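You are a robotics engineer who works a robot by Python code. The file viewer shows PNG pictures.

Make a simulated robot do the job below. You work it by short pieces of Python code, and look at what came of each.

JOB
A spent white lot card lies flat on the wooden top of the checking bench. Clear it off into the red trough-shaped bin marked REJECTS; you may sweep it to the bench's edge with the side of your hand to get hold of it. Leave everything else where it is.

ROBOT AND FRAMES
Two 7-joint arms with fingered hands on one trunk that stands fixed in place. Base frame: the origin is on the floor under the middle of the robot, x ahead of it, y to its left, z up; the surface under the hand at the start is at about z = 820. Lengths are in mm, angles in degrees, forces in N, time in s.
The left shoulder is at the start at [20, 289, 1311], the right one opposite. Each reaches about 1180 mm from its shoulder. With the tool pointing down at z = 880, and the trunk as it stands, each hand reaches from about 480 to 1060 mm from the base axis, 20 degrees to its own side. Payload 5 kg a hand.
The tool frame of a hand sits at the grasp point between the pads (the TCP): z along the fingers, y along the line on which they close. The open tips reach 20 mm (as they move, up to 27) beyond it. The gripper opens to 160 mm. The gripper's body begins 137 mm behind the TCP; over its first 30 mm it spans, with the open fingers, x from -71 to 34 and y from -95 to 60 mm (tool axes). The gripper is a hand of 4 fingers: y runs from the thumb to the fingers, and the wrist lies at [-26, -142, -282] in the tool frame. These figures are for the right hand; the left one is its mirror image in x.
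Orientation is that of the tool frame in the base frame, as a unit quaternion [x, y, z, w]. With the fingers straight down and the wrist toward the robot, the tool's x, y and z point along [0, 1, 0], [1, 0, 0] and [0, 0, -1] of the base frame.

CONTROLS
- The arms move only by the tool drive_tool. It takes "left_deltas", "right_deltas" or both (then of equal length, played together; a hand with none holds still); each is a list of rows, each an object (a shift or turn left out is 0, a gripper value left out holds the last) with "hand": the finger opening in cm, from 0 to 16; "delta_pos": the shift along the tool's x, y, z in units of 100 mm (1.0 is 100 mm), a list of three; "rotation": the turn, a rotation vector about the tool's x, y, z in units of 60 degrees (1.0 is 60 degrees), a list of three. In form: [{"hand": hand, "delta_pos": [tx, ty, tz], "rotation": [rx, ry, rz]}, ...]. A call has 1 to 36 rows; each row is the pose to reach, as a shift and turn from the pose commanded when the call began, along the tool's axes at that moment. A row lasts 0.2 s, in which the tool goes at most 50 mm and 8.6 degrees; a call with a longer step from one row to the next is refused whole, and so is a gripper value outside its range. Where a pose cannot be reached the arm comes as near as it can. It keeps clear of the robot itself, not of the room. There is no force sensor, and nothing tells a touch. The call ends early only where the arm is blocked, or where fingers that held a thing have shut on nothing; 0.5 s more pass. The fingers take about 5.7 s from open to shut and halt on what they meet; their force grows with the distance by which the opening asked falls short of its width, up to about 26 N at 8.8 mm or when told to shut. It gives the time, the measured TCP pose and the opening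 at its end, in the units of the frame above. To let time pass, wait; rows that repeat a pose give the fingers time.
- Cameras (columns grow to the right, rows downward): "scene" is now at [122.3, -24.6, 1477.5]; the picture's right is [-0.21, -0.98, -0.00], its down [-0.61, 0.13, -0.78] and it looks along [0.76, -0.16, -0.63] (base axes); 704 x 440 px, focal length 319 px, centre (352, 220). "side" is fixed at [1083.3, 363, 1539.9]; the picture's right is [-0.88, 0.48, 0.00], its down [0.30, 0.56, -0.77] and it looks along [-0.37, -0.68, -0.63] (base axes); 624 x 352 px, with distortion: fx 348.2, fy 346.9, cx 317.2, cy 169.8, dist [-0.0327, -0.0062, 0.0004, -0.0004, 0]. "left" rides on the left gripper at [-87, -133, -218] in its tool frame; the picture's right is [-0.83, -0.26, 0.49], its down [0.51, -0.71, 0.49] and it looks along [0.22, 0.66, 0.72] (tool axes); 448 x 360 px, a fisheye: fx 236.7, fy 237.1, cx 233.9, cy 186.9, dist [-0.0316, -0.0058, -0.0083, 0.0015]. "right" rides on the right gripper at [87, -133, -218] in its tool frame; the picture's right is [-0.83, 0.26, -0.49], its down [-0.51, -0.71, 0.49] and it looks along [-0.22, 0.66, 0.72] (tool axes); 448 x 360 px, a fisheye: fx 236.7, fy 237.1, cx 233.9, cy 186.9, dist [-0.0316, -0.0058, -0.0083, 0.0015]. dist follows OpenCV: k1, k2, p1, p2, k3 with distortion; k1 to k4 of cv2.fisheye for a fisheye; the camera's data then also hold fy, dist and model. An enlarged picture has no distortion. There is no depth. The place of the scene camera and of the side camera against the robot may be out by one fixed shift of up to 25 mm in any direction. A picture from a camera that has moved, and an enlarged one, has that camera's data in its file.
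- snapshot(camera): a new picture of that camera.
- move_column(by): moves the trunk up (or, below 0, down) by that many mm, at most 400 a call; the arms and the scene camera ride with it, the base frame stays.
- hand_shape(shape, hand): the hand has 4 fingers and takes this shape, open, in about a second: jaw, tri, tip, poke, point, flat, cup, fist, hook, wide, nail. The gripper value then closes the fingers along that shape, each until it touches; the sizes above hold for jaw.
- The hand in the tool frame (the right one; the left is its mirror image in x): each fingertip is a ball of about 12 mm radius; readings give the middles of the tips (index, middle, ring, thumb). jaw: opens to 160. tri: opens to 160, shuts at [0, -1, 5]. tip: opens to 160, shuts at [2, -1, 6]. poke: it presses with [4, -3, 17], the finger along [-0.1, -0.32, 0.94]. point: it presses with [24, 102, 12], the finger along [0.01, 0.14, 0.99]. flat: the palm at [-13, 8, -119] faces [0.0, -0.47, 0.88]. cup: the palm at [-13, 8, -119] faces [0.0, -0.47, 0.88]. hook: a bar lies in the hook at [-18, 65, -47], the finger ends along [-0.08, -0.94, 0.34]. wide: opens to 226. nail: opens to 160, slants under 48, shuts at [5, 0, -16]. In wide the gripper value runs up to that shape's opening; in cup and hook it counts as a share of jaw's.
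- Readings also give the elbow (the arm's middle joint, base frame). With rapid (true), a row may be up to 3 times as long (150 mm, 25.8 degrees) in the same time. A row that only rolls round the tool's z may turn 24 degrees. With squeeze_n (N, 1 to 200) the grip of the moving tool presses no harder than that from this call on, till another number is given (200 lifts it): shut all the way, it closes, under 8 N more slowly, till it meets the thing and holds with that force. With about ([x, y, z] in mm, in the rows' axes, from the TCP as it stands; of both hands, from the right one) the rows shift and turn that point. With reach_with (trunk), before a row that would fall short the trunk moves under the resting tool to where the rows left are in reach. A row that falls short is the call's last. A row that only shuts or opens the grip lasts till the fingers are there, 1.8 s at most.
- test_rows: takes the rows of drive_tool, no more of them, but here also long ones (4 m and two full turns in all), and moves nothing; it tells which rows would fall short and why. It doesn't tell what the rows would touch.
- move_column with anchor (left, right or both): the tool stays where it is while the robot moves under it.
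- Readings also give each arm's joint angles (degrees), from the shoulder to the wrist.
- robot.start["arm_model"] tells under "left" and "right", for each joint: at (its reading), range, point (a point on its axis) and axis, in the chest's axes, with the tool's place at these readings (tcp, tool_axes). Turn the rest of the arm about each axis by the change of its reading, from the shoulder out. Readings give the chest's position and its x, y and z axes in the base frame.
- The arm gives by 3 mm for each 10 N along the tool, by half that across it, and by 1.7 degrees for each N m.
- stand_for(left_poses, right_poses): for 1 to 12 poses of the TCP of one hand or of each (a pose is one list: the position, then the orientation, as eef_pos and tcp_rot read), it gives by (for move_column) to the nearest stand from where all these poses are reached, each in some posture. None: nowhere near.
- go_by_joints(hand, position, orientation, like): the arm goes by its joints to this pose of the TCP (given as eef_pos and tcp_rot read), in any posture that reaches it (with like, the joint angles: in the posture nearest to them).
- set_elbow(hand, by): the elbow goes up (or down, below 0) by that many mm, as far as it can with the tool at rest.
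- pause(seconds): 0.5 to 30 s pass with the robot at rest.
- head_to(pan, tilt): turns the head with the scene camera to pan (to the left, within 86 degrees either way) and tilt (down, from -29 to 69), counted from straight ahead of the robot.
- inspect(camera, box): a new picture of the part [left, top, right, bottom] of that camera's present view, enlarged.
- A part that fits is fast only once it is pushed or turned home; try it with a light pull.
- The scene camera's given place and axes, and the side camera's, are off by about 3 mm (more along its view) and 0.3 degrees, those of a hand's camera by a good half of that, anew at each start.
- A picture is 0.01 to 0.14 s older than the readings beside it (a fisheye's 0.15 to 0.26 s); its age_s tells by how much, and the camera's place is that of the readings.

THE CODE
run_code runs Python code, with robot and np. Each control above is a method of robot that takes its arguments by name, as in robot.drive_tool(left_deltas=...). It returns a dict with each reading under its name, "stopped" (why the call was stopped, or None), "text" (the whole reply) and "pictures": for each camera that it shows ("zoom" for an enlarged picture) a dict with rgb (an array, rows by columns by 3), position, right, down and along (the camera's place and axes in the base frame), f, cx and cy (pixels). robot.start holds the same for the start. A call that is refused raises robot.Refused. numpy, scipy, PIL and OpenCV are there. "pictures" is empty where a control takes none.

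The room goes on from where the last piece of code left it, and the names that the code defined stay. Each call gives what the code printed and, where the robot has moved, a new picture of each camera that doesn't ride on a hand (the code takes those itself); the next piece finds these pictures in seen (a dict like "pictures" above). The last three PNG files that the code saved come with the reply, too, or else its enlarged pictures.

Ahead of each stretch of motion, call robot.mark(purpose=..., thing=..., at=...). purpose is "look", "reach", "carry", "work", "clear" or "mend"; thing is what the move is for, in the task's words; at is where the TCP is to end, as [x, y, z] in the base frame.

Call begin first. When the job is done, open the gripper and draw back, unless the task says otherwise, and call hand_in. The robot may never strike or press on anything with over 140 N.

Request:
begin()

```text
The code runs in /workdir/runs/start0.
t: 0.0
left_eef_pos: [640.1, 29.8, 1204.4]
left_tcp_rot: [0.707, 0.707, 0.0, -0.002]
left_gripper_width: 159.5
left_shape: jaw
left_fingertips: [[-11.3, 91.5, 4.6], [18.2, 91.6, 6.1], [47.6, 92.6, 0.2], [-0.8, -92.5, 2.9]]
left_joint angles: [149.1, 11.4, 44.6, 109.7, 101.0, 45.8, -95.1]
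left_elbow: [268.0, 353.7, 1678.1]
right_eef_pos: [561.4, -396.6, 1142.5]
right_tcp_rot: [0.707, 0.707, 0.0, -0.002]
right_gripper_width: 159.7
right_shape: jaw
right_fingertips: [[10.8, 91.1, 4.9], [-19.2, 91.7, 6.1], [-47.6, 93.5, 0.4], [-0.4, -93.4, 3.5]]
right_joint angles: [170.4, 14.5, -12.6, 129.9, -16.9, -1.5, -2.3]
right_elbow: [123.1, -412.5, 1731.3]
trunk travel left (down, up): [-313.0, 377.0]
chest position: [9.6, -1.4, 1309.9]
chest axes: [[1.0, 0.0004, -0.0061], [-0.0004, 1.0, 0.0017], [0.0061, -0.0017, 1.0]]
head pan, tilt: [-12.1, 38.5]
at 0 s; pictures: scene, side
```

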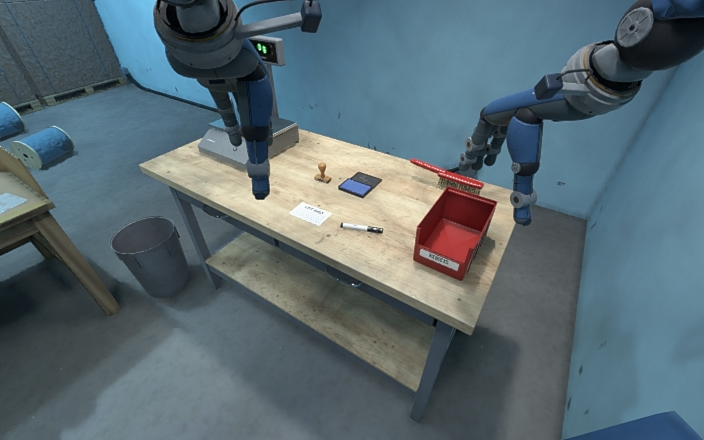

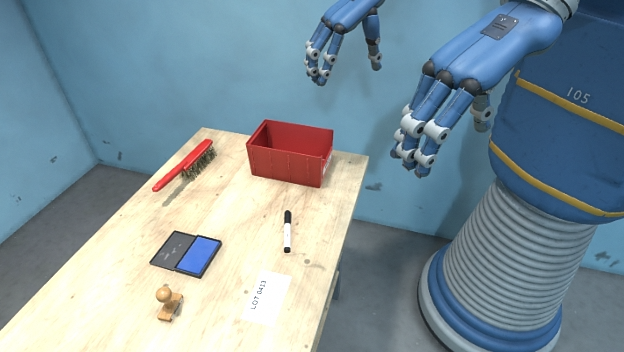

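```python
from PIL import Image
import cv2
print(robot.start.keys())
for k,v in robot.start['pictures'].items():
    print(k,{a:(b if a!='rgb' else b.shape) for a,b in v.items()})
print(robot.start['arm_model'])
z1=robot.inspect(camera='scene',box=[260,160,420,260])
z2=robot.inspect(camera='side',box=[210,230,370,350])
z3=robot.inspect(camera='scene',box=[380,140,540,300])
for z in (z1,z2,z3):
    print({a:(b if a!='rgb' else b.shape) for a,b in z['pictures']['zoom'].items()})
```

```text
dict_keys(['stopped', 'text', 't', 'left_eef_pos', 'left_tcp_rot', 'left_gripper_width', 'left_shape', 'left_fingertips', 'left_joint angles', 'left_elbow', 'right_eef_pos', 'right_tcp_rot', 'right_gripper_width', 'right_shape', 'right_fingertips', 'right_joint angles', 'right_elbow', 'trunk travel left (down, up)', 'chest position', 'chest axes', 'head pan, tilt', 'pictures', 'arm_model'])
scene {'position': array([ 122.3,  -24.6, 1477.5]), 'right': array([-2.087e-01, -9.780e-01, -4.000e-04]), 'down': array([-0.6136,  0.1313, -0.7786]), 'along': array([ 0.7615, -0.1623, -0.6275]), 'f': 319.4, 'cx': 352.0, 'cy': 220.0, 'age_s': 0.023, 'rgb': (440, 704, 3)}
right {'position': array([ 429.1, -307.7, 1360.5]), 'right': array([ 0.2609, -0.8347,  0.4851]), 'down': array([-0.7095, -0.5066, -0.4899]), 'along': array([ 0.6546, -0.2163, -0.7244]), 'f': 236.7, 'cx': 233.9, 'cy': 186.9, 'fy': 237.1, 'dist': array([-0.0316, -0.0058, -0.0083,  0.0015]), 'model': 'fisheye', 'age_s': 0.225, 'rgb': (360, 448, 3)}
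left {'position': array([ 506.7,  -60.2, 1423.7]), 'right': array([-0.2582, -0.8343, -0.4871]), 'down': array([-0.7099,  0.5058, -0.4901]), 'along': array([ 0.6553,  0.2192, -0.7229]), 'f': 236.7, 'cx': 233.9, 'cy': 186.9, 'fy': 237.1, 'dist': array([-0.0316, -0.0058, -0.0083,  0.0015]), 'model': 'fisheye', 'age_s': 0.167, 'rgb': (360, 448, 3)}
side {'position': array([1083.3,  363. , 1539.9]), 'right': array([-0.8794,  0.4762,  0.    ]), 'down': array([ 0.3021,  0.558 , -0.7729]), 'along': array([-0.368 , -0.6797, -0.6345]), 'f': 348.2, 'cx': 317.2, 'cy': 169.8, 'fy': 346.9, 'dist': array([-0.0327, -0.0062,  0.0004, -0.0004,  0.    ]), 'model': 'radial', 'age_s': 0.038, 'rgb': (352, 624, 3)}
{'left': {'at': [149.07, 11.45, 44.57, 109.7, 101.0, 45.83, -95.07], 'range': [[-66.0, 170.0], [-23.0, 147.0], [-147.0, 147.0], [2.0, 144.0], [-164.0, 164.0], [-115.0, 115.0], [-172.0, 172.0]], 'point': [[12.0, 210.5, 0.6], [12.0, 291.3, 0.5], [78.9, 318.1, 113.7], [258.7, 356.9, 369.3], [345.8, 260.9, 326.4], [479.4, 60.1, 182.8], [513.0, 60.0, 139.3]], 'axis': [[0.0, -1.0, 0.0017], [-0.8609, 0.0009, 0.5088], [-0.4987, -0.1999, -0.8434], [0.5322, 0.6974, -0.48], [-0.476, 0.7154, 0.5116], [0.7888, 0.09, 0.608], [-0.6106, 0.0015, 0.7919]], 'slides': [False, False, False, False, False, False, False], 'tcp': [625.0, 33.1, -97.5], 'tool_axes': [[-0.0004, 1.0, -0.0022], [0.9999, 0.0004, 0.0111], [0.0111, -0.0022, -0.9999]]}, 'right': {'at': [170.37, 14.53, -12.63, 129.93, -16.94, -1.51, -2.26], 'range': [[-66.0, 170.0], [-23.0, 147.0], [-147.0, 147.0], [2.0, 144.0], [-164.0, 164.0], [-115.0, 115.0], [-172.0, 172.0]], 'point': [[12.0, -206.0, 1.4], [12.0, -286.8, 1.5], [33.0, -320.3, 129.7], [114.9, -405.6, 421.6], [223.7, -417.3, 339.8], [400.9, -418.0, 122.2], [434.5, -418.1, 78.6]], 'axis':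 [[0.0, -1.0, 0.0017], [0.9869, -0.0003, -0.1614], [0.1562, -0.2493, 0.9558], [0.2552, 0.945, 0.2047], [0.6314, -0.0025, -0.7755], [-0.0308, -0.9993, -0.0219], [0.6107, -0.0015, -0.7918]], 'slides': [False, False, False, False, False, False, False], 'tcp': [546.5, -392.2, -158.2], 'tool_axes': [[-0.0003, 1.0, -0.0022], [0.9999, 0.0004, 0.0112], [0.0112, -0.0022, -0.9999]]}}
{'position': array([ 122.3,  -24.6, 1477.5]), 'right': array([-2.087e-01, -9.780e-01, -4.000e-04]), 'down': array([-0.6136,  0.1313, -0.7786]), 'along': array([ 0.7615, -0.1623, -0.6275]), 'f': 1405.5, 'cx': 404.8, 'cy': 264.0, 'age_s': 0.023, 'rgb': (440, 704, 3)}
{'position': array([1083.3,  363. , 1539.9]), 'right': array([-0.8794,  0.4762,  0.    ]), 'down': array([ 0.3021,  0.558 , -0.7729]), 'along': array([-0.368 , -0.6797, -0.6345]), 'f': 994.8, 'cx': 390.6, 'cy': -173.0, 'age_s': 0.038, 'rgb': (350, 624, 3)}
{'position': array([ 122.3,  -24.6, 1477.5]), 'right': array([-2.087e-01, -9.780e-01, -4.000e-04]), 'down': array([-0.6136,  0.1313, -0.7786]), 'along': array([ 0.7615, -0.1623, -0.6275]), 'f': 878.4, 'cx': 55.0, 'cy': 220.0, 'age_s': 0.023, 'rgb': (440, 704, 3)}
at 0 s; pictures: 002_zoom.png, 003_zoom.png, 004_zoom.png
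```

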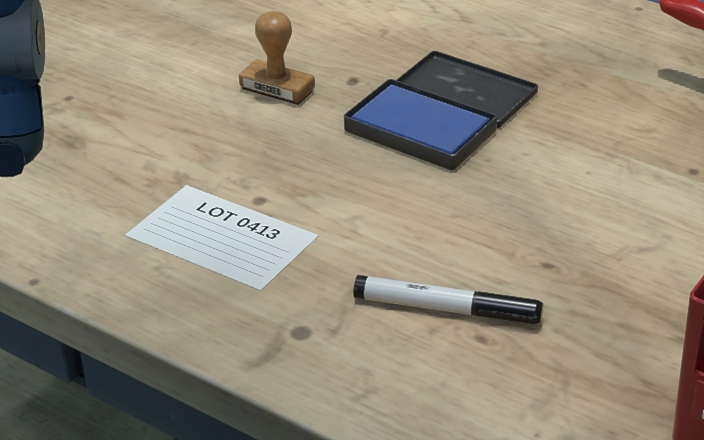

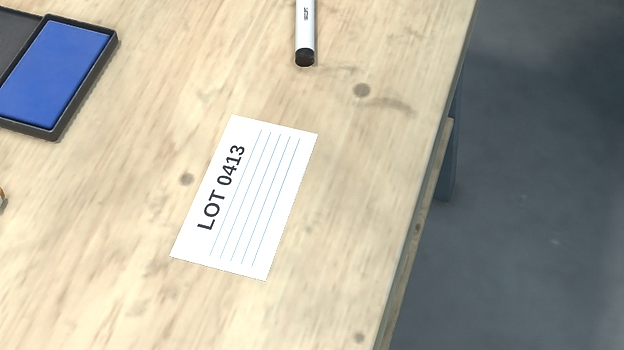

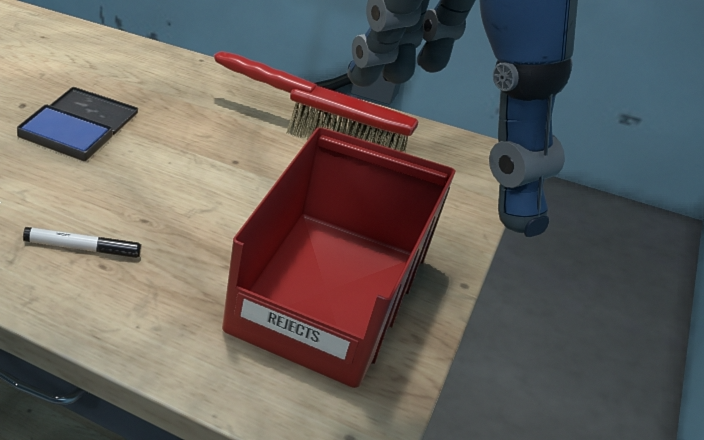

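```python
from scipy.spatial.transform import Rotation as R
def ray(p,u,v):
    if p.get('model')=='fisheye':
        K=np.array([[p['f'],0,p['cx']],[0,p['fy'],p['cy']],[0,0,1.]])
        x,y=cv2.fisheye.undistortPoints(np.array([[[u,v]]],float),K,np.array(p['dist'],float)).ravel()
    elif p.get('model')=='radial':
        K=np.array([[p['f'],0,p['cx']],[0,p['fy'],p['cy']],[0,0,1.]])
        x,y=cv2.undistortPoints(np.array([[[u,v]]],float),K,np.array(p['dist'],float)).ravel()
    else:
        x=(u-p['cx'])/p['f']; y=(v-p['cy'])/p.get('fy',p['f'])
    d=np.array(p['right'])*x+np.array(p['down'])*y+np.array(p['along'])
    return np.array(p['position'],float), d/np.linalg.norm(d)
def onz(p,u,v,z):
    o,d=ray(p,u,v); return o+d*(z-o[2])/d[2]
def tri(rs):
    A=np.zeros((3,3));b=np.zeros(3)
    for o,d in rs:
        M=np.eye(3)-np.outer(d,d);A+=M;b+=M@o
    x=np.linalg.solve(A,b)
    return x,[np.linalg.norm(np.cross(x-o,d)) for o,d in rs]
def proj(p,X):
    X=np.atleast_2d(np.array(X,float))-p['position']
    c=np.stack([X@p['right'],X@p['down'],X@p['along']],1)
    if p.get('model')=='fisheye':
        K=np.array([[p['f'],0,p['cx']],[0,p['fy'],p['cy']],[0,0,1.]])
        return cv2.fisheye.projectPoints(c[None],np.zeros(3),np.zeros(3),K,np.array(p['dist'],float))[0][0]
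    if p.get('model')=='radial':
        K=np.array([[p['f'],0,p['cx']],[0,p['fy'],p['cy']],[0,0,1.]])
        return cv2.projectPoints(c,np.zeros(3),np.zeros(3),K,np.array(p['dist'],float))[0][:,0]
    return np.stack([p['cx']+p['f']*c[:,0]/c[:,2],p['cy']+p.get('fy',p['f'])*c[:,1]/c[:,2]],1)
def save(p,name,s=2):
    im=Image.fromarray(p['rgb']); im.resize((int(im.width*s),int(im.height*s)),Image.LANCZOS).save(name)
np.set_printoptions(precision=1,suppress=True)
L0=robot.snapshot(camera='left')['pictures']['left']; R0=robot.snapshot(camera='right')['pictures']['right']
save(L0,'l.png');save(R0,'r.png')
A=z1['pictures']['zoom'];B=z2['pictures']['zoom']
ca=[(186.5,184.5),(319,234.5),(261,290),(126,235)]
cb=[(169,256.5),(232,114),(318,134),(266,281)]
for a,b in zip(ca,cb):
    print(tri([ray(A,*a),ray(B,*b)]),onz(A,*a,820),onz(B,*b,820))
```

```text
(array([1052.8,  -43.2,  821.2]), [np.float64(1.6554404742260829), np.float64(1.655440474226084)]) [1056.2  -44.7  820. ] [1052.3  -42.1  820. ]
(array([ 965.8, -136.5,  821.7]), [np.float64(1.2615072280135626), np.float64(1.2615072280135977)]) [ 969.1 -137.9  820. ] [ 965.2 -136.2  820. ]
(array([910.2, -84.7, 821.2]), [np.float64(1.1768194996917205), np.float64(1.1768194996917223)]) [912.6 -85.9 820. ] [909.6 -84.1 820. ]
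(array([996.4,   8.1, 821.1]), [np.float64(1.8673161654111603), np.float64(1.8673161654109403)]) [999.4   6.6 820. ] [995.8   9.6 820. ]
at 0 s; pictures: l.png, r.png
```

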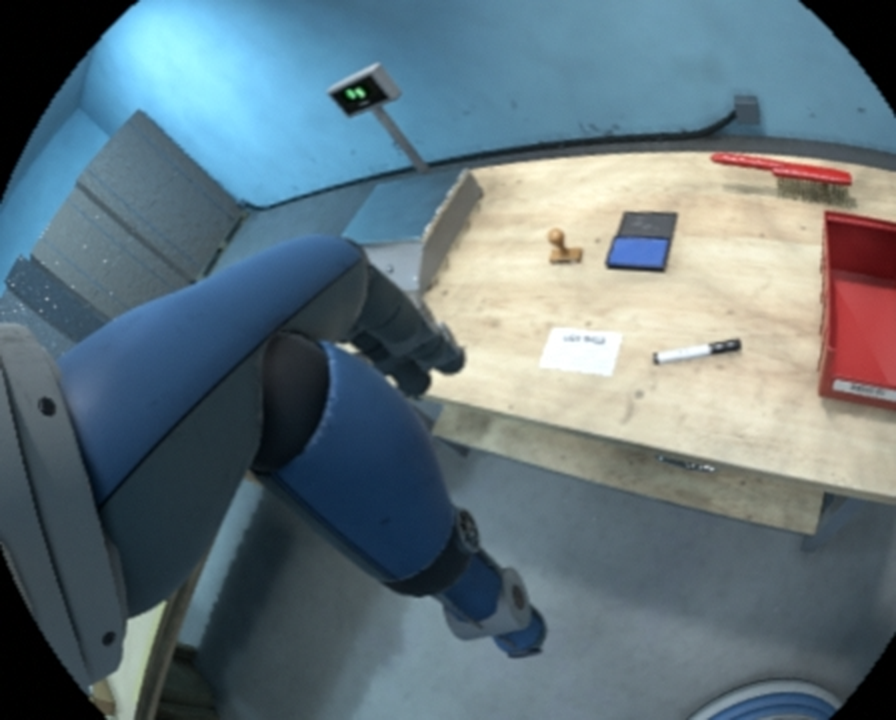

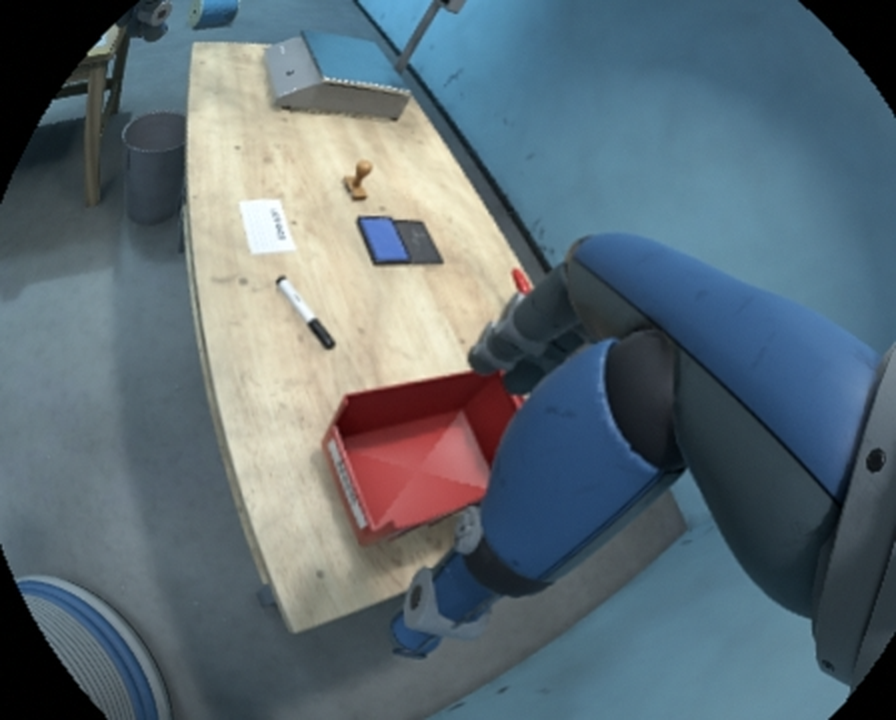

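```python
def ortho(p,z=821,x0=350,x1=1450,y0=-700,y1=500,s=0.8,grid=100):
    xs=np.arange(x1,x0,-1/s);ys=np.arange(y1,y0,-1/s)
    X,Y=np.meshgrid(xs,ys,indexing='ij')
    P=np.stack([X.ravel(),Y.ravel(),np.full(X.size,z)],1)
    uv=proj(p,P).reshape(X.shape+(2,)).astype(np.float32)
    im=cv2.remap(p['rgb'],uv[...,0],uv[...,1],cv2.INTER_CUBIC)
    im=np.ascontiguousarray(im)
    for x in range(int(np.ceil(x0/grid)*grid),x1,grid):
        r=int((x1-x)*s);cv2.line(im,(0,r),(im.shape[1],r),(0,255,0),1);cv2.putText(im,str(x),(2,r-2),0,0.4,(255,255,0),1)
    for y in range(int(np.ceil(y0/grid)*grid),y1,grid):
        c=int((y1-y)*s);cv2.line(im,(c,0),(c,im.shape[0]),(0,255,0),1);cv2.putText(im,str(y),(c+2,12),0,0.4,(255,255,0),1)
    return im
S0=robot.start['pictures']['scene'];D0=robot.start['pictures']['side']
Image.fromarray(ortho(S0)).save('o1.png');Image.fromarray(ortho(D0)).save('o2.png');Image.fromarray(ortho(R0)).save('o3.png')
```

```text
at 0 s; pictures: o1.png, o2.png, o3.png
```

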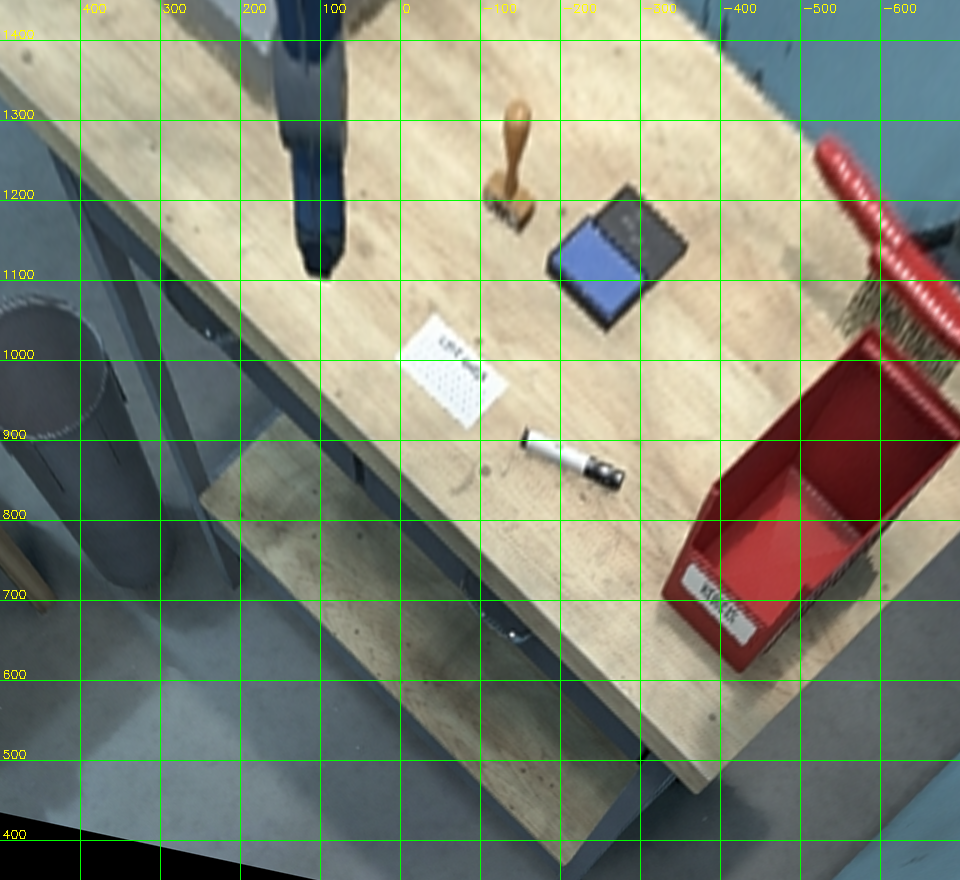

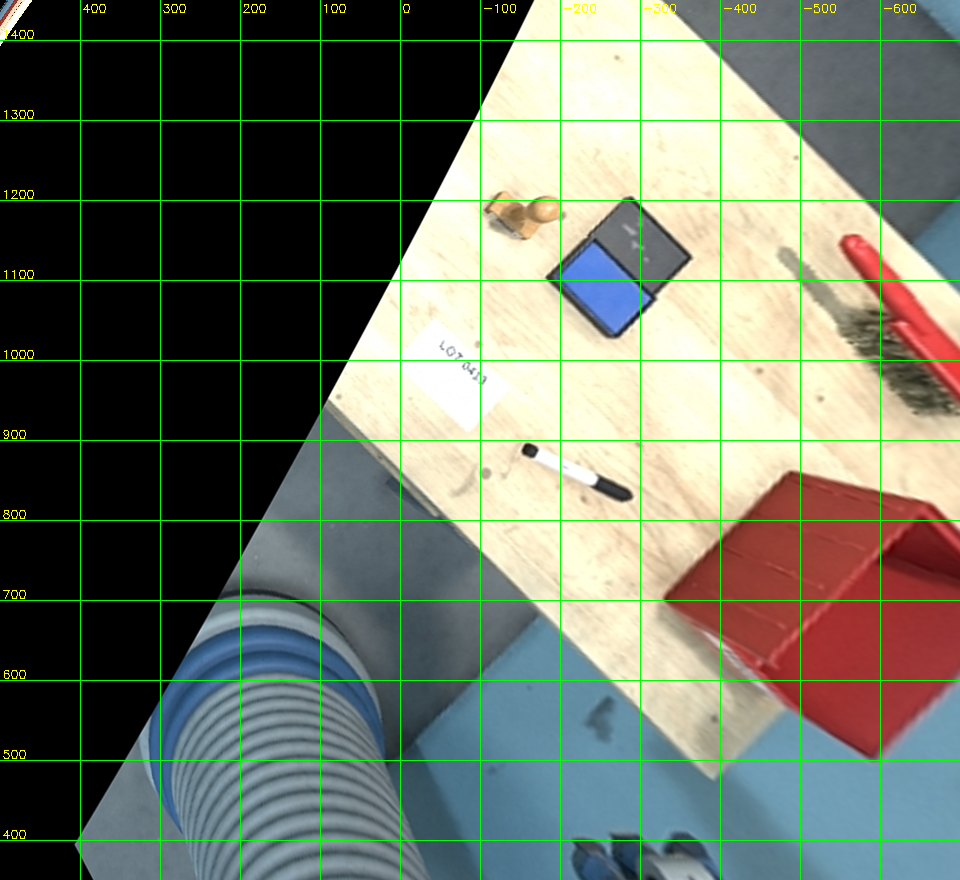

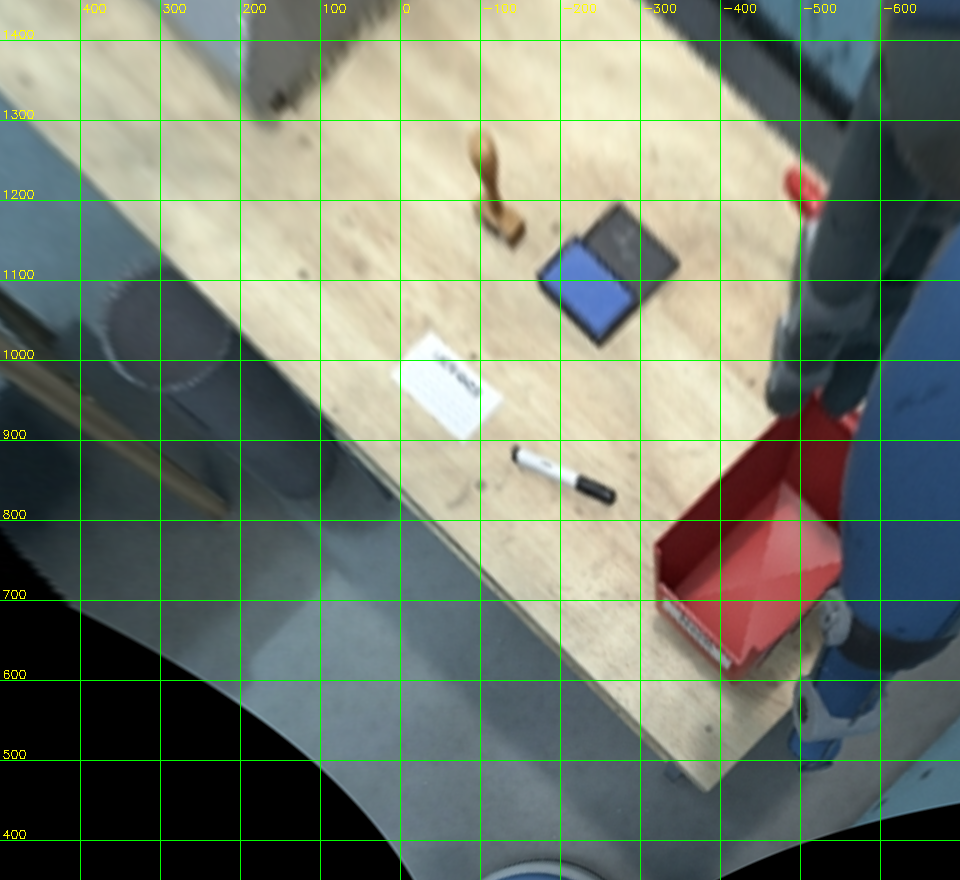

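```python
ZL=robot.inspect(camera='left',box=[255,140,375,236])['pictures']['zoom']
ZR=robot.inspect(camera='right',box=[80,85,200,181])['pictures']['zoom']
save(ZL,'l.png',2);save(ZR,'r.png',2)
print(ZL['rgb'].shape)
```

```text
(448, 448, 3)
at 0 s; pictures: l.png, r.png
```

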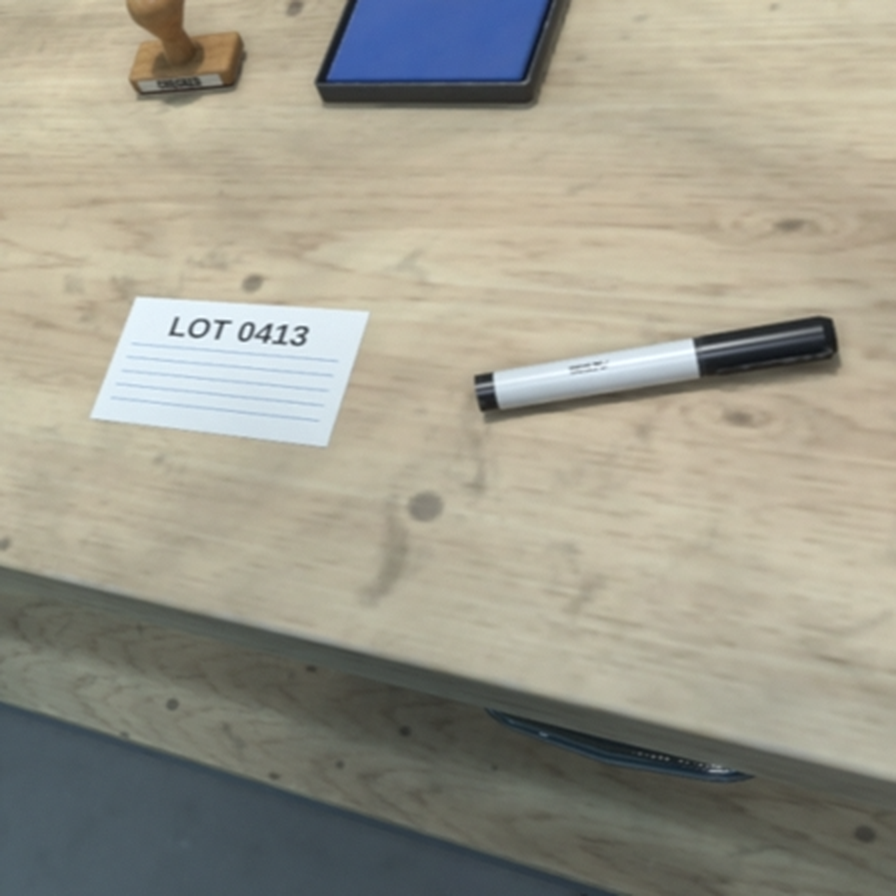

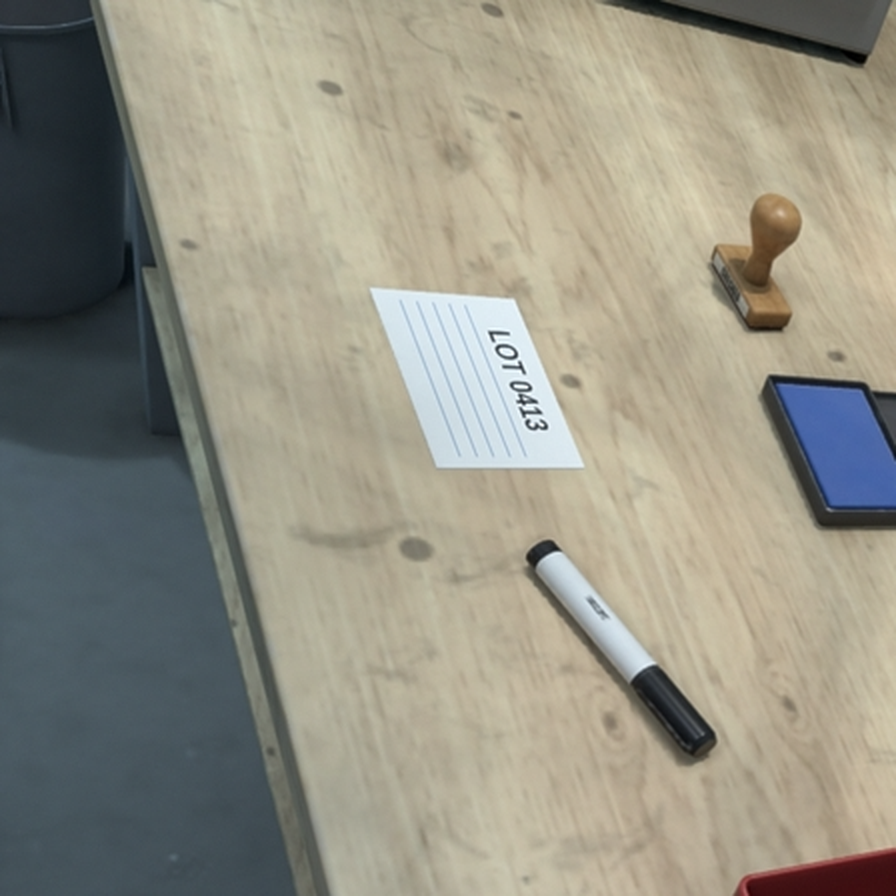

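```python
cl=np.array([(135,296),(370,311),(327,446),(90,417),(425,506),(252,282)])/2
cr=np.array([(513,298),(584,467),(437,467),(370,288),(416,548),(570,380)])/2
ca2=ca+[(301,333),(259,201)];cb2=cb+[(361,90),(186.5,179)]
for l,r,a,b in zip(cl,cr,ca2,cb2):
    x,e=tri([ray(ZL,*l),ray(ZR,*r)]); y,_=tri([ray(A,*a),ray(B,*b)])
    print(x,np.array(e),onz(ZL,*l,820),onz(ZR,*r,820),'fixed',y,x-y)
# edge
for uv in [(0,566),(400,661),(896,780)]:
    print('L',onz(ZL,uv[0]/2,uv[1]/2,820))
for uv in [(101,0),(215,440),(334,896)]:
    print('R',onz(ZR,uv[0]/2,uv[1]/2,820))
for uv in [(477,0),(374,350)]:
    print('side',onz(B,*uv,821))
for uv in [(0,281),(328,440)]:
    print('scene',onz(A,*uv,821))
```

```text
[1025.5  -45.7  834.9] [3.2 3.2] [1042.7  -46.4  820. ] [1037.8  -38.1  820. ] fixed [1052.8  -43.2  821.2] [-27.4  -2.4  13.7]
[ 941.  -136.8  834.5] [2.7 2.7] [ 955.  -139.9  820. ] [ 951.5 -131.6  820. ] fixed [ 965.8 -136.5  821.7] [-24.7  -0.3  12.8]
[887.5 -86.4 833.6] [2.5 2.5] [899.2 -88.  820. ] [896.2 -80.3 820. ] fixed [910.2 -84.7 821.2] [-22.6  -1.7  12.4]
[972.5   4.4 832.9] [3. 3.] [986.3   4.9 820. ] [981.8  12.1 820. ] fixed [996.4   8.1 821.1] [-24.   -3.7  11.9]
[ 837.2 -107.3  832.4] [2.3 2.3] [ 846.7 -109.3  820. ] [ 844.  -102.2  820. ] fixed [ 858.8 -106.5  820.5] [-21.5  -0.9  11.9]
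[993.  -99.1 834.9] [3. 3.] [1009.1 -101.3  820. ] [1004.8  -92.9  820. ] fixed [1019.7  -97.6  820.8] [-26.6  -1.5  14.1]
L [932.2  80.3 820. ]
L [787.4 -64.9 820. ]
L [ 664.  -188.1  820. ]
R [1061.6  219.5  820. ]
R [839.2  -5.  820. ]
R [ 666.4 -179.8  820. ]
side [ 716.9 -143.1  821. ]
side [949.   90.7 821. ]
scene [961.7 100.1 821. ]
scene [ 752.6 -108.3  821. ]
at 0 s; pictures: none, as the robot has not moved
```

```python
Cb=robot.inspect(camera='side',box=[220,105,380,195])['pictures']['zoom']
Cf=robot.inspect(camera='scene',box=[230,200,390,300])['pictures']['zoom']
Ch=robot.inspect(camera='side',box=[280,0,520,190])['pictures']['zoom']
save(Cb,'a.png',2);save(Cf,'b.png',1.5);save(Ch,'c.png',2)
```

```text
at 0 s; pictures: a.png, b.png, c.png
```

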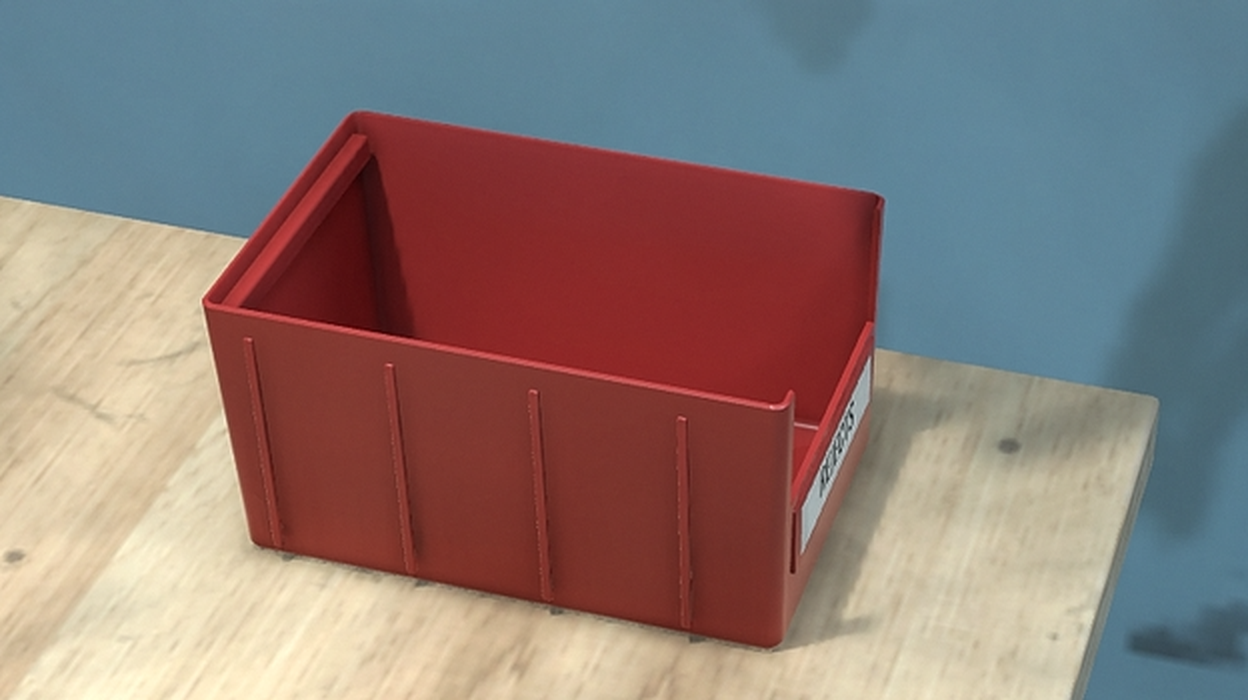

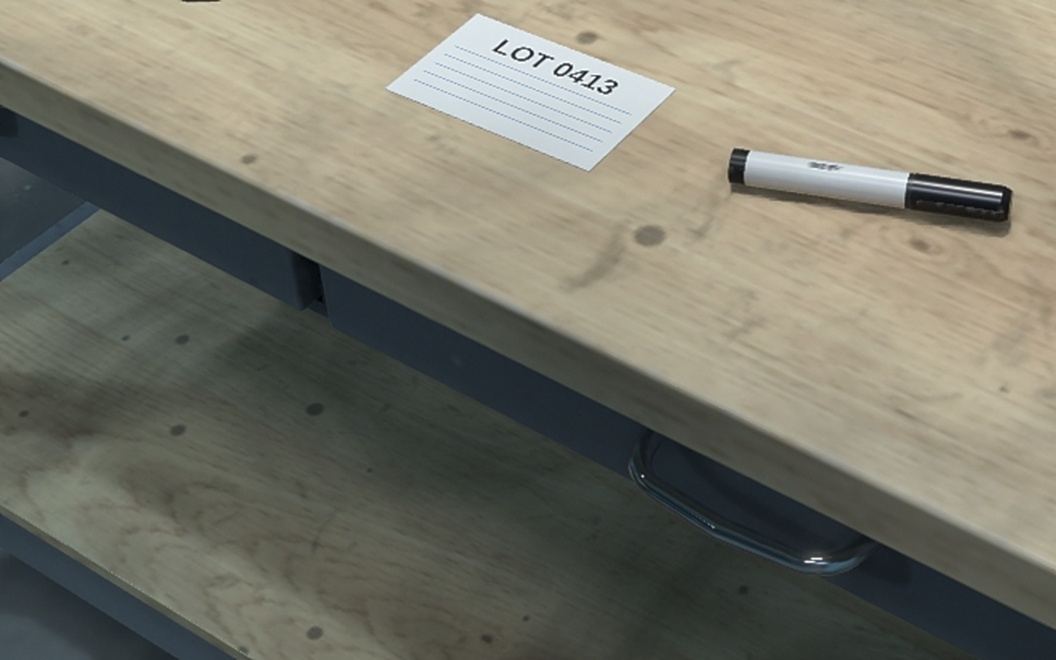

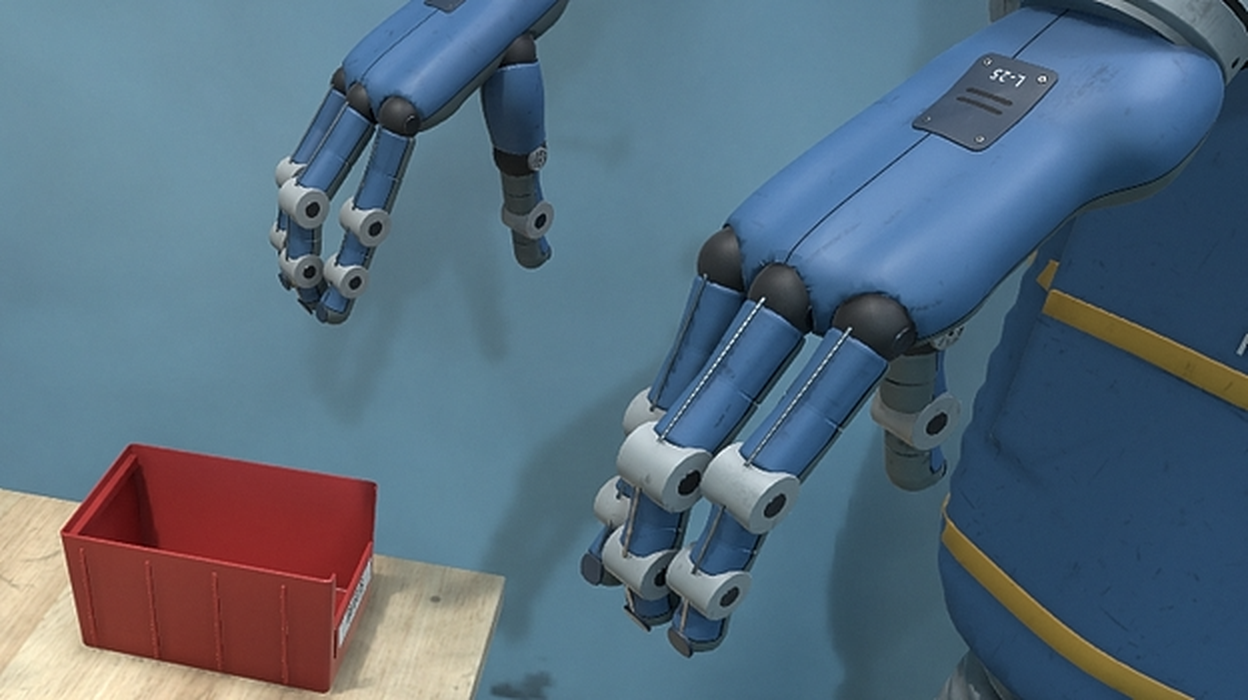

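```python
C=z3['pictures']['zoom']
for nm,a,b in [('botFL',(224,331),(779,647)),('topFL',(234,239),(787,405)),('topBL',(319,128),(203,301)),('topBR',(455,170),(357,112)),('topFR',(388,298),(884,194)),('lipR',(366,338),(871,325))]:
    print(nm,tri([ray(C,*a),ray(Cb,b[0]/2,b[1]/2)]))
def tipsW(s,h):
    return np.array(s[h+'_eef_pos'])+R.from_quat(s[h+'_tcp_rot']).apply(np.array(s[h+'_fingertips']))
E1=robot.inspect(camera='scene',box=[200,110,320,210])['pictures']['zoom']
E2=robot.inspect(camera='scene',box=[440,130,560,235])['pictures']['zoom']
def draw(p,pts,name,s=2,rad=12.5):
    im=Image.fromarray(p['rgb']); im=np.array(im.resize((int(im.width*s),int(im.height*s)),Image.LANCZOS))
    for X in pts:
        dz=(X-p['position'])@p['along']
        if dz<=0: continue
        u,v=proj(p,X)[0]*s
        cv2.circle(im,(int(round(u)),int(round(v))),max(1,int(rad*p['f']/dz*s)),(255,255,0),1)
    Image.fromarray(im).save(name)
T=np.vstack([tipsW(robot.start,'left'),tipsW(robot.start,'right')])
draw(E1,T,'a.png');draw(E2,T,'b.png');draw(Ch,T,'c.png')
print(proj(E1,T)*2,proj(E2,T)*2,proj(Ch,T)*2)
```

```text
botFL (array([ 702.1, -324.6,  822.8]), [np.float64(1.0947225915815844), np.float64(1.0947225915816141)])
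topFL (array([ 702.5, -318.9,  946.8]), [np.float64(1.045869105541936), np.float64(1.0458691055417035)])
topBL (array([ 866.9, -483.4,  944.9]), [np.float64(0.3591492068543127), np.float64(0.3591492068541937)])
topBR (array([ 762.6, -586.1,  944.9]), [np.float64(0.07995711163656016), np.float64(0.07995711163634173)])
topFR (array([ 600.3, -421.5,  947.1]), [np.float64(0.0365539536393081), np.float64(0.036553953639339026)])
lipR (array([ 607.8, -417.7,  888.7]), [np.float64(1.4798294184467622), np.float64(1.479829418446559)])
[[ 760.3  292.4]
 [ 626.4  310.3]
 [ 484.   295.6]
 [ 701.3  742.1]
 [2523.2  519.1]
 [2634.6  509.5]
 [2743.1  473.3]
 [3046.2  980.3]] [[-1253.8   110.8]
 [-1381.3   127.9]
 [-1516.9   113.9]
 [-1310.    539.1]
 [  425.1   326.7]
 [  531.1   317.6]
 [  634.5   283.1]
 [  923.1   765.9]] [[631.8 550.2]
 [673.7 586.9]
 [720.2 613.3]
 [929.3 456.6]
 [348.6 305.7]
 [328.3 292.2]
 [308.4 271.8]
 [543.1 250. ]]
at 0 s; pictures: a.png, b.png, c.png
```

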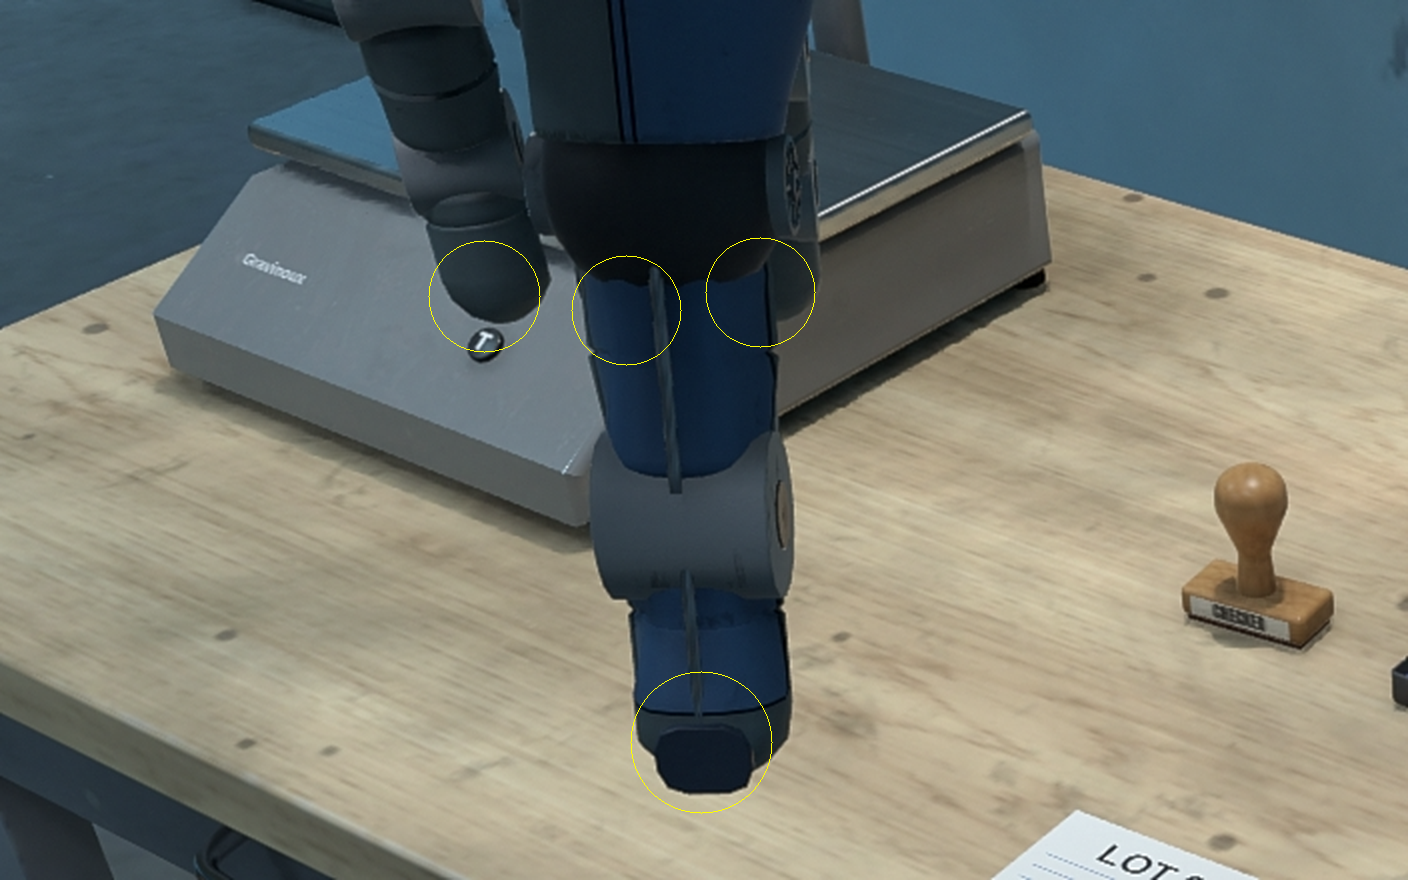

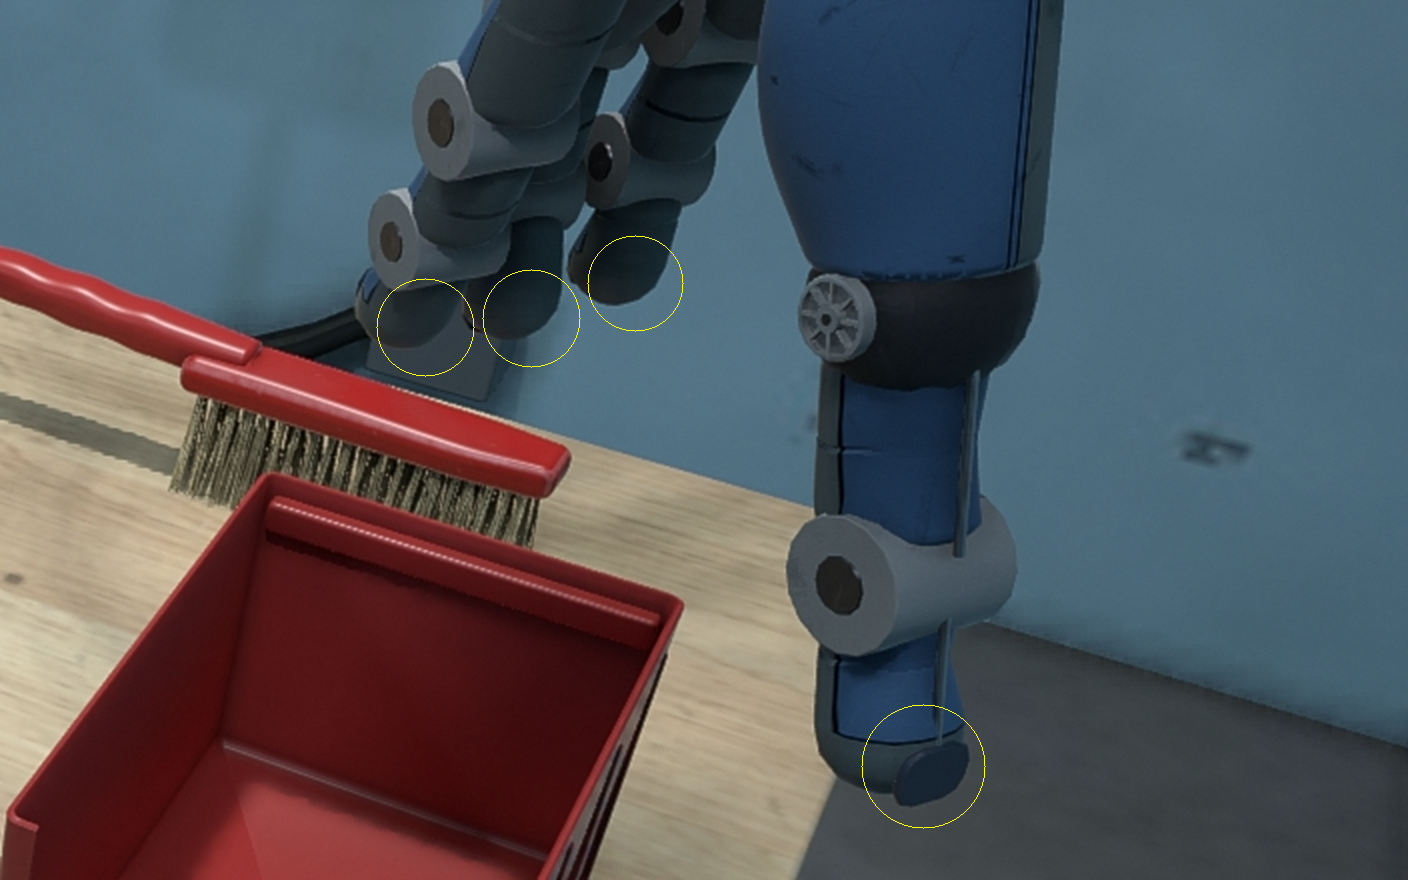

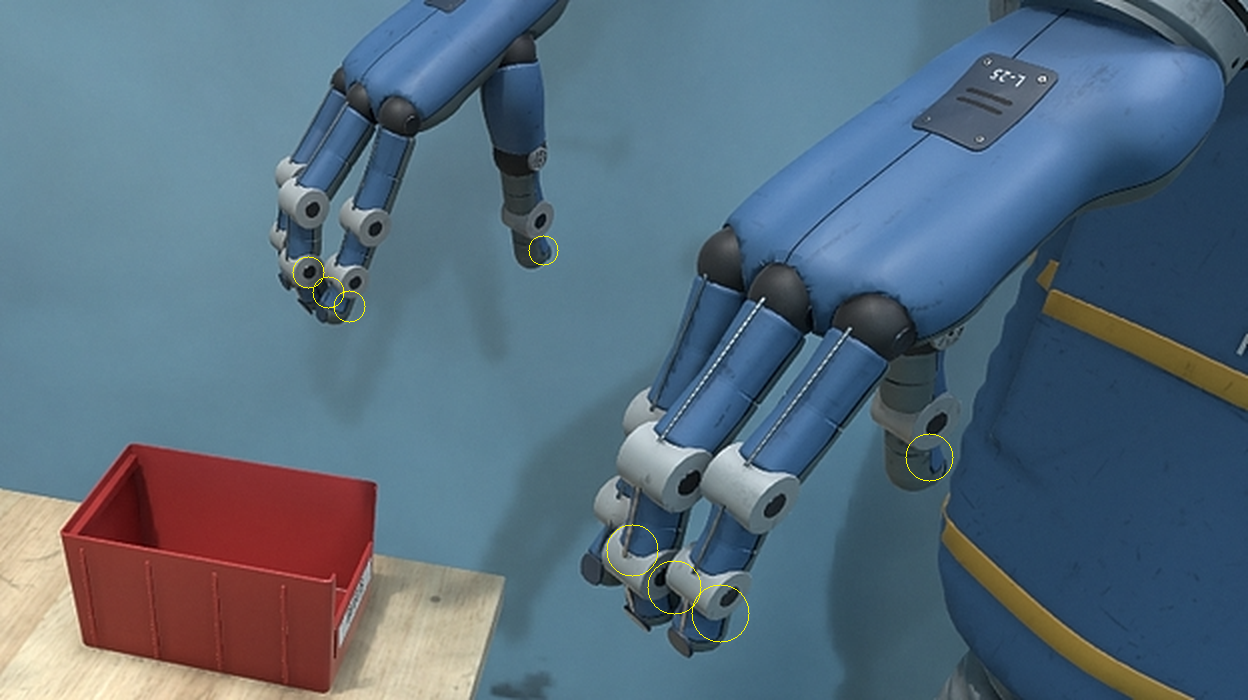

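```python
from scipy.optimize import least_squares
known=[(E1,'S',T[2],(492,270)),(E1,'S',T[3],(710,716)),(E2,'S',T[4],(408,301)),(E2,'S',T[5],(514,292)),(E2,'S',T[6],(617,257)),(E2,'S',T[7],(885,732)),
(Ch,'D',T[1],(654,597)),(Ch,'D',T[2],(699,624)),(Ch,'D',T[3],(912,466)),(Ch,'D',T[4],(334,308)),(Ch,'D',T[7],(531,252))]
obs=[[(ZL,'L',l),(ZR,'R',r),(A,'S',a),(B,'D',b)] for l,r,a,b in zip(cl,cr,ca2,cb2)]
idx={'S':0,'D':1,'L':2,'R':3}
def cam(x,k,o,d):
    i=3+6*idx[k]
    o=o+x[i:i+3]+(x[:3] if k in 'SD' else 0)
    return o,R.from_rotvec(np.radians(x[i+3:i+6])).apply(d)
def res(x):
    r=list(x[:3]/15)
    for k,i in idx.items():
        f=1 if k in 'SD' else .55
        r+=list(x[3+6*i:6+6*i]/(2*f))+list(x[6+6*i:9+6*i]/(0.19*f))
    for p,k,X,uv in known:
        o,d=cam(x,k,*ray(p,uv[0]/2,uv[1]/2)); r+=list(np.cross(X-o,d)/2.5)
    for j,ob in enumerate(obs):
        X=x[27+3*j:30+3*j]
        for p,k,uv in ob:
            o,d=cam(x,k,*ray(p,*uv)); r+=list(np.cross(X-o,d)/0.5)
    return np.array(r)
x0=np.concatenate([np.zeros(27)]+[tri([ray(p,*uv) for p,k,uv in ob])[0] for ob in obs])
sol=least_squares(res,x0);xs=sol.x
cov=np.linalg.inv(sol.jac.T@sol.jac)
print('shift',xs[:3],np.sqrt(np.diag(cov))[:3]);print(np.round(xs[3:27].reshape(4,6),2).tolist());print(xs[27:].reshape(-1,3),np.sqrt(np.diag(cov))[27:30],sol.cost)
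def fix(p,k):
    q=dict(p);i=3+6*idx[k]
    q['position']=p['position']+xs[i:i+3]+(xs[:3] if k in 'SD' else 0)
    Q=R.from_rotvec(np.radians(xs[i+3:i+6]))
    for a in('right','down','along'):q[a]=Q.apply(p[a])
    return q
zt=xs[27:].reshape(-1,3)[:,2].mean()
for uv in [(477,0),(374,350)]:
    X=onz(fix(B,'D'),*uv,zt);print('side',X,X[0]-X[1])
for uv in [(0,281),(328,440)]:
    X=onz(fix(A,'S'),*uv,zt);print('scene',X,X[0]-X[1])
BIN={}
for nm,a,b in [('botFL',(224,331),(779,647)),('topFL',(234,239),(787,405)),('topBL',(319,128),(203,301)),('topBR',(455,170),(357,112)),('topFR',(388,298),(884,194)),('lipR',(366,338),(871,325))]:
    BIN[nm]=tri([ray(fix(C,'S'),*a),ray(fix(Cb,'D'),b[0]/2,b[1]/2)])[0];print(nm,BIN[nm])
```

```text
shift [-12.2  -2.    0. ] [2.2 2.2 2.3]
[[0.22, 0.9, 0.4, 0.07, 0.06, 0.15], [-0.43, -0.94, -0.4, 0.06, 0.02, -0.12], [0.1, 1.47, -0.48, 0.12, 0.05, 0.15], [0.46, -1.25, 0.51, -0.08, -0.11, -0.13]]
[[1038.6  -42.3  822.8]
 [ 951.8 -135.4  823.1]
 [ 896.6  -84.   822.6]
 [ 982.8    8.5  822.3]
 [ 845.2 -105.5  821.8]
 [1005.7  -96.7  822.4]] [1.8 1.  2. ] 10.892990680892735
side [ 704.1 -143.   822.5] 847.0747583741688
side [935.9  89.5 822.5] 846.3400110026053
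scene [946.5 101.6 822.5] 844.9003968327347
scene [ 738.5 -106.8  822.5] 845.2767820444426
botFL [ 689.  -323.1  824.1]
topFL [ 689.5 -317.6  947.8]
topBL [ 853.2 -480.8  946.3]
topBR [ 749.2 -583.1  946.2]
topFR [ 587.5 -419.9  948.1]
lipR [ 595.  -416.   889.9]
at 0 s; pictures: none, as the robot has not moved
```

```python
def ori(head,pitch,roll=0):
    # heading (deg left of x), pitch = tool z below the horizontal, roll about the level heading
    R0_=R.from_matrix(np.array([[0,1,0],[0,0,1],[1,0,0]]).T)
    return R.from_euler('z',head,degrees=True)*R.from_euler('x',roll,degrees=True)*R.from_euler('y',pitch,degrees=True)*R0_
def pose(p,Q): return [float(v) for v in list(p)+list(Q.as_quat())]
tp=np.array([-19,169,-31])
cand=[pose(np.array([985,-45,835])-ori(38,80).apply(tp),ori(38,80)),pose(np.array([880,-10,835])-ori(-2,80).apply(tp),ori(-2,80)),
pose([802,3,830],ori(5,10)),pose([720,-450,925],ori(-45,60))]
print(robot.stand_for(right_poses=cand)['text'])
robot.mark(purpose='reach',thing='lot card',at=cand[0][:3])
s=robot.hand_shape(shape='flat',hand='right');print(s['text'])
save(robot.snapshot(camera='right')['pictures']['right'],'r.png')
save(robot.inspect(camera='side',box=[220,0,420,110])['pictures']['zoom'],'a.png',1.5)
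```

```text
by: -100.0
t: 0.9
left_eef_pos: [640.5, 29.7, 1204.3]
left_tcp_rot: [0.706, 0.708, -0.001, -0.002]
left_gripper_width: 159.5
left_shape: jaw
left_fingertips: [[-11.3, 91.5, 4.6], [18.2, 91.6, 6.1], [47.6, 92.6, 0.2], [-0.8, -92.5, 2.9]]
left_joint angles: [149.0, 11.4, 44.6, 109.6, 101.1, 45.9, -95.2]
left_elbow: [268.8, 356.8, 1675.6]
right_eef_pos: [561.5, -396.6, 1142.5]
right_tcp_rot: [0.708, 0.706, 0.001, -0.002]
right_gripper_width: 0.1
right_shape: flat
right_fingertips: [[19.1, 145.3, -28.9], [-18.8, 162.7, -24.1], [-56.2, 150.5, -32.2], [73.2, 85.8, -72.6]]
right_joint angles: [170.4, 14.6, -12.6, 130.0, -16.9, -1.4, -2.2]
right_elbow: [124.7, -407.1, 1726.9]
trunk travel left (down, up): [-313.0, 377.0]
chest position: [9.7, -1.3, 1309.9]
chest axes: [[1.0, 0.0, -0.0062], [0.0, 1.0, 0.0016], [0.0062, -0.0016, 1.0]]
head pan, tilt: [-12.1, 38.5]
at 1 s; pictures: scene, side, r.png, a.png
```

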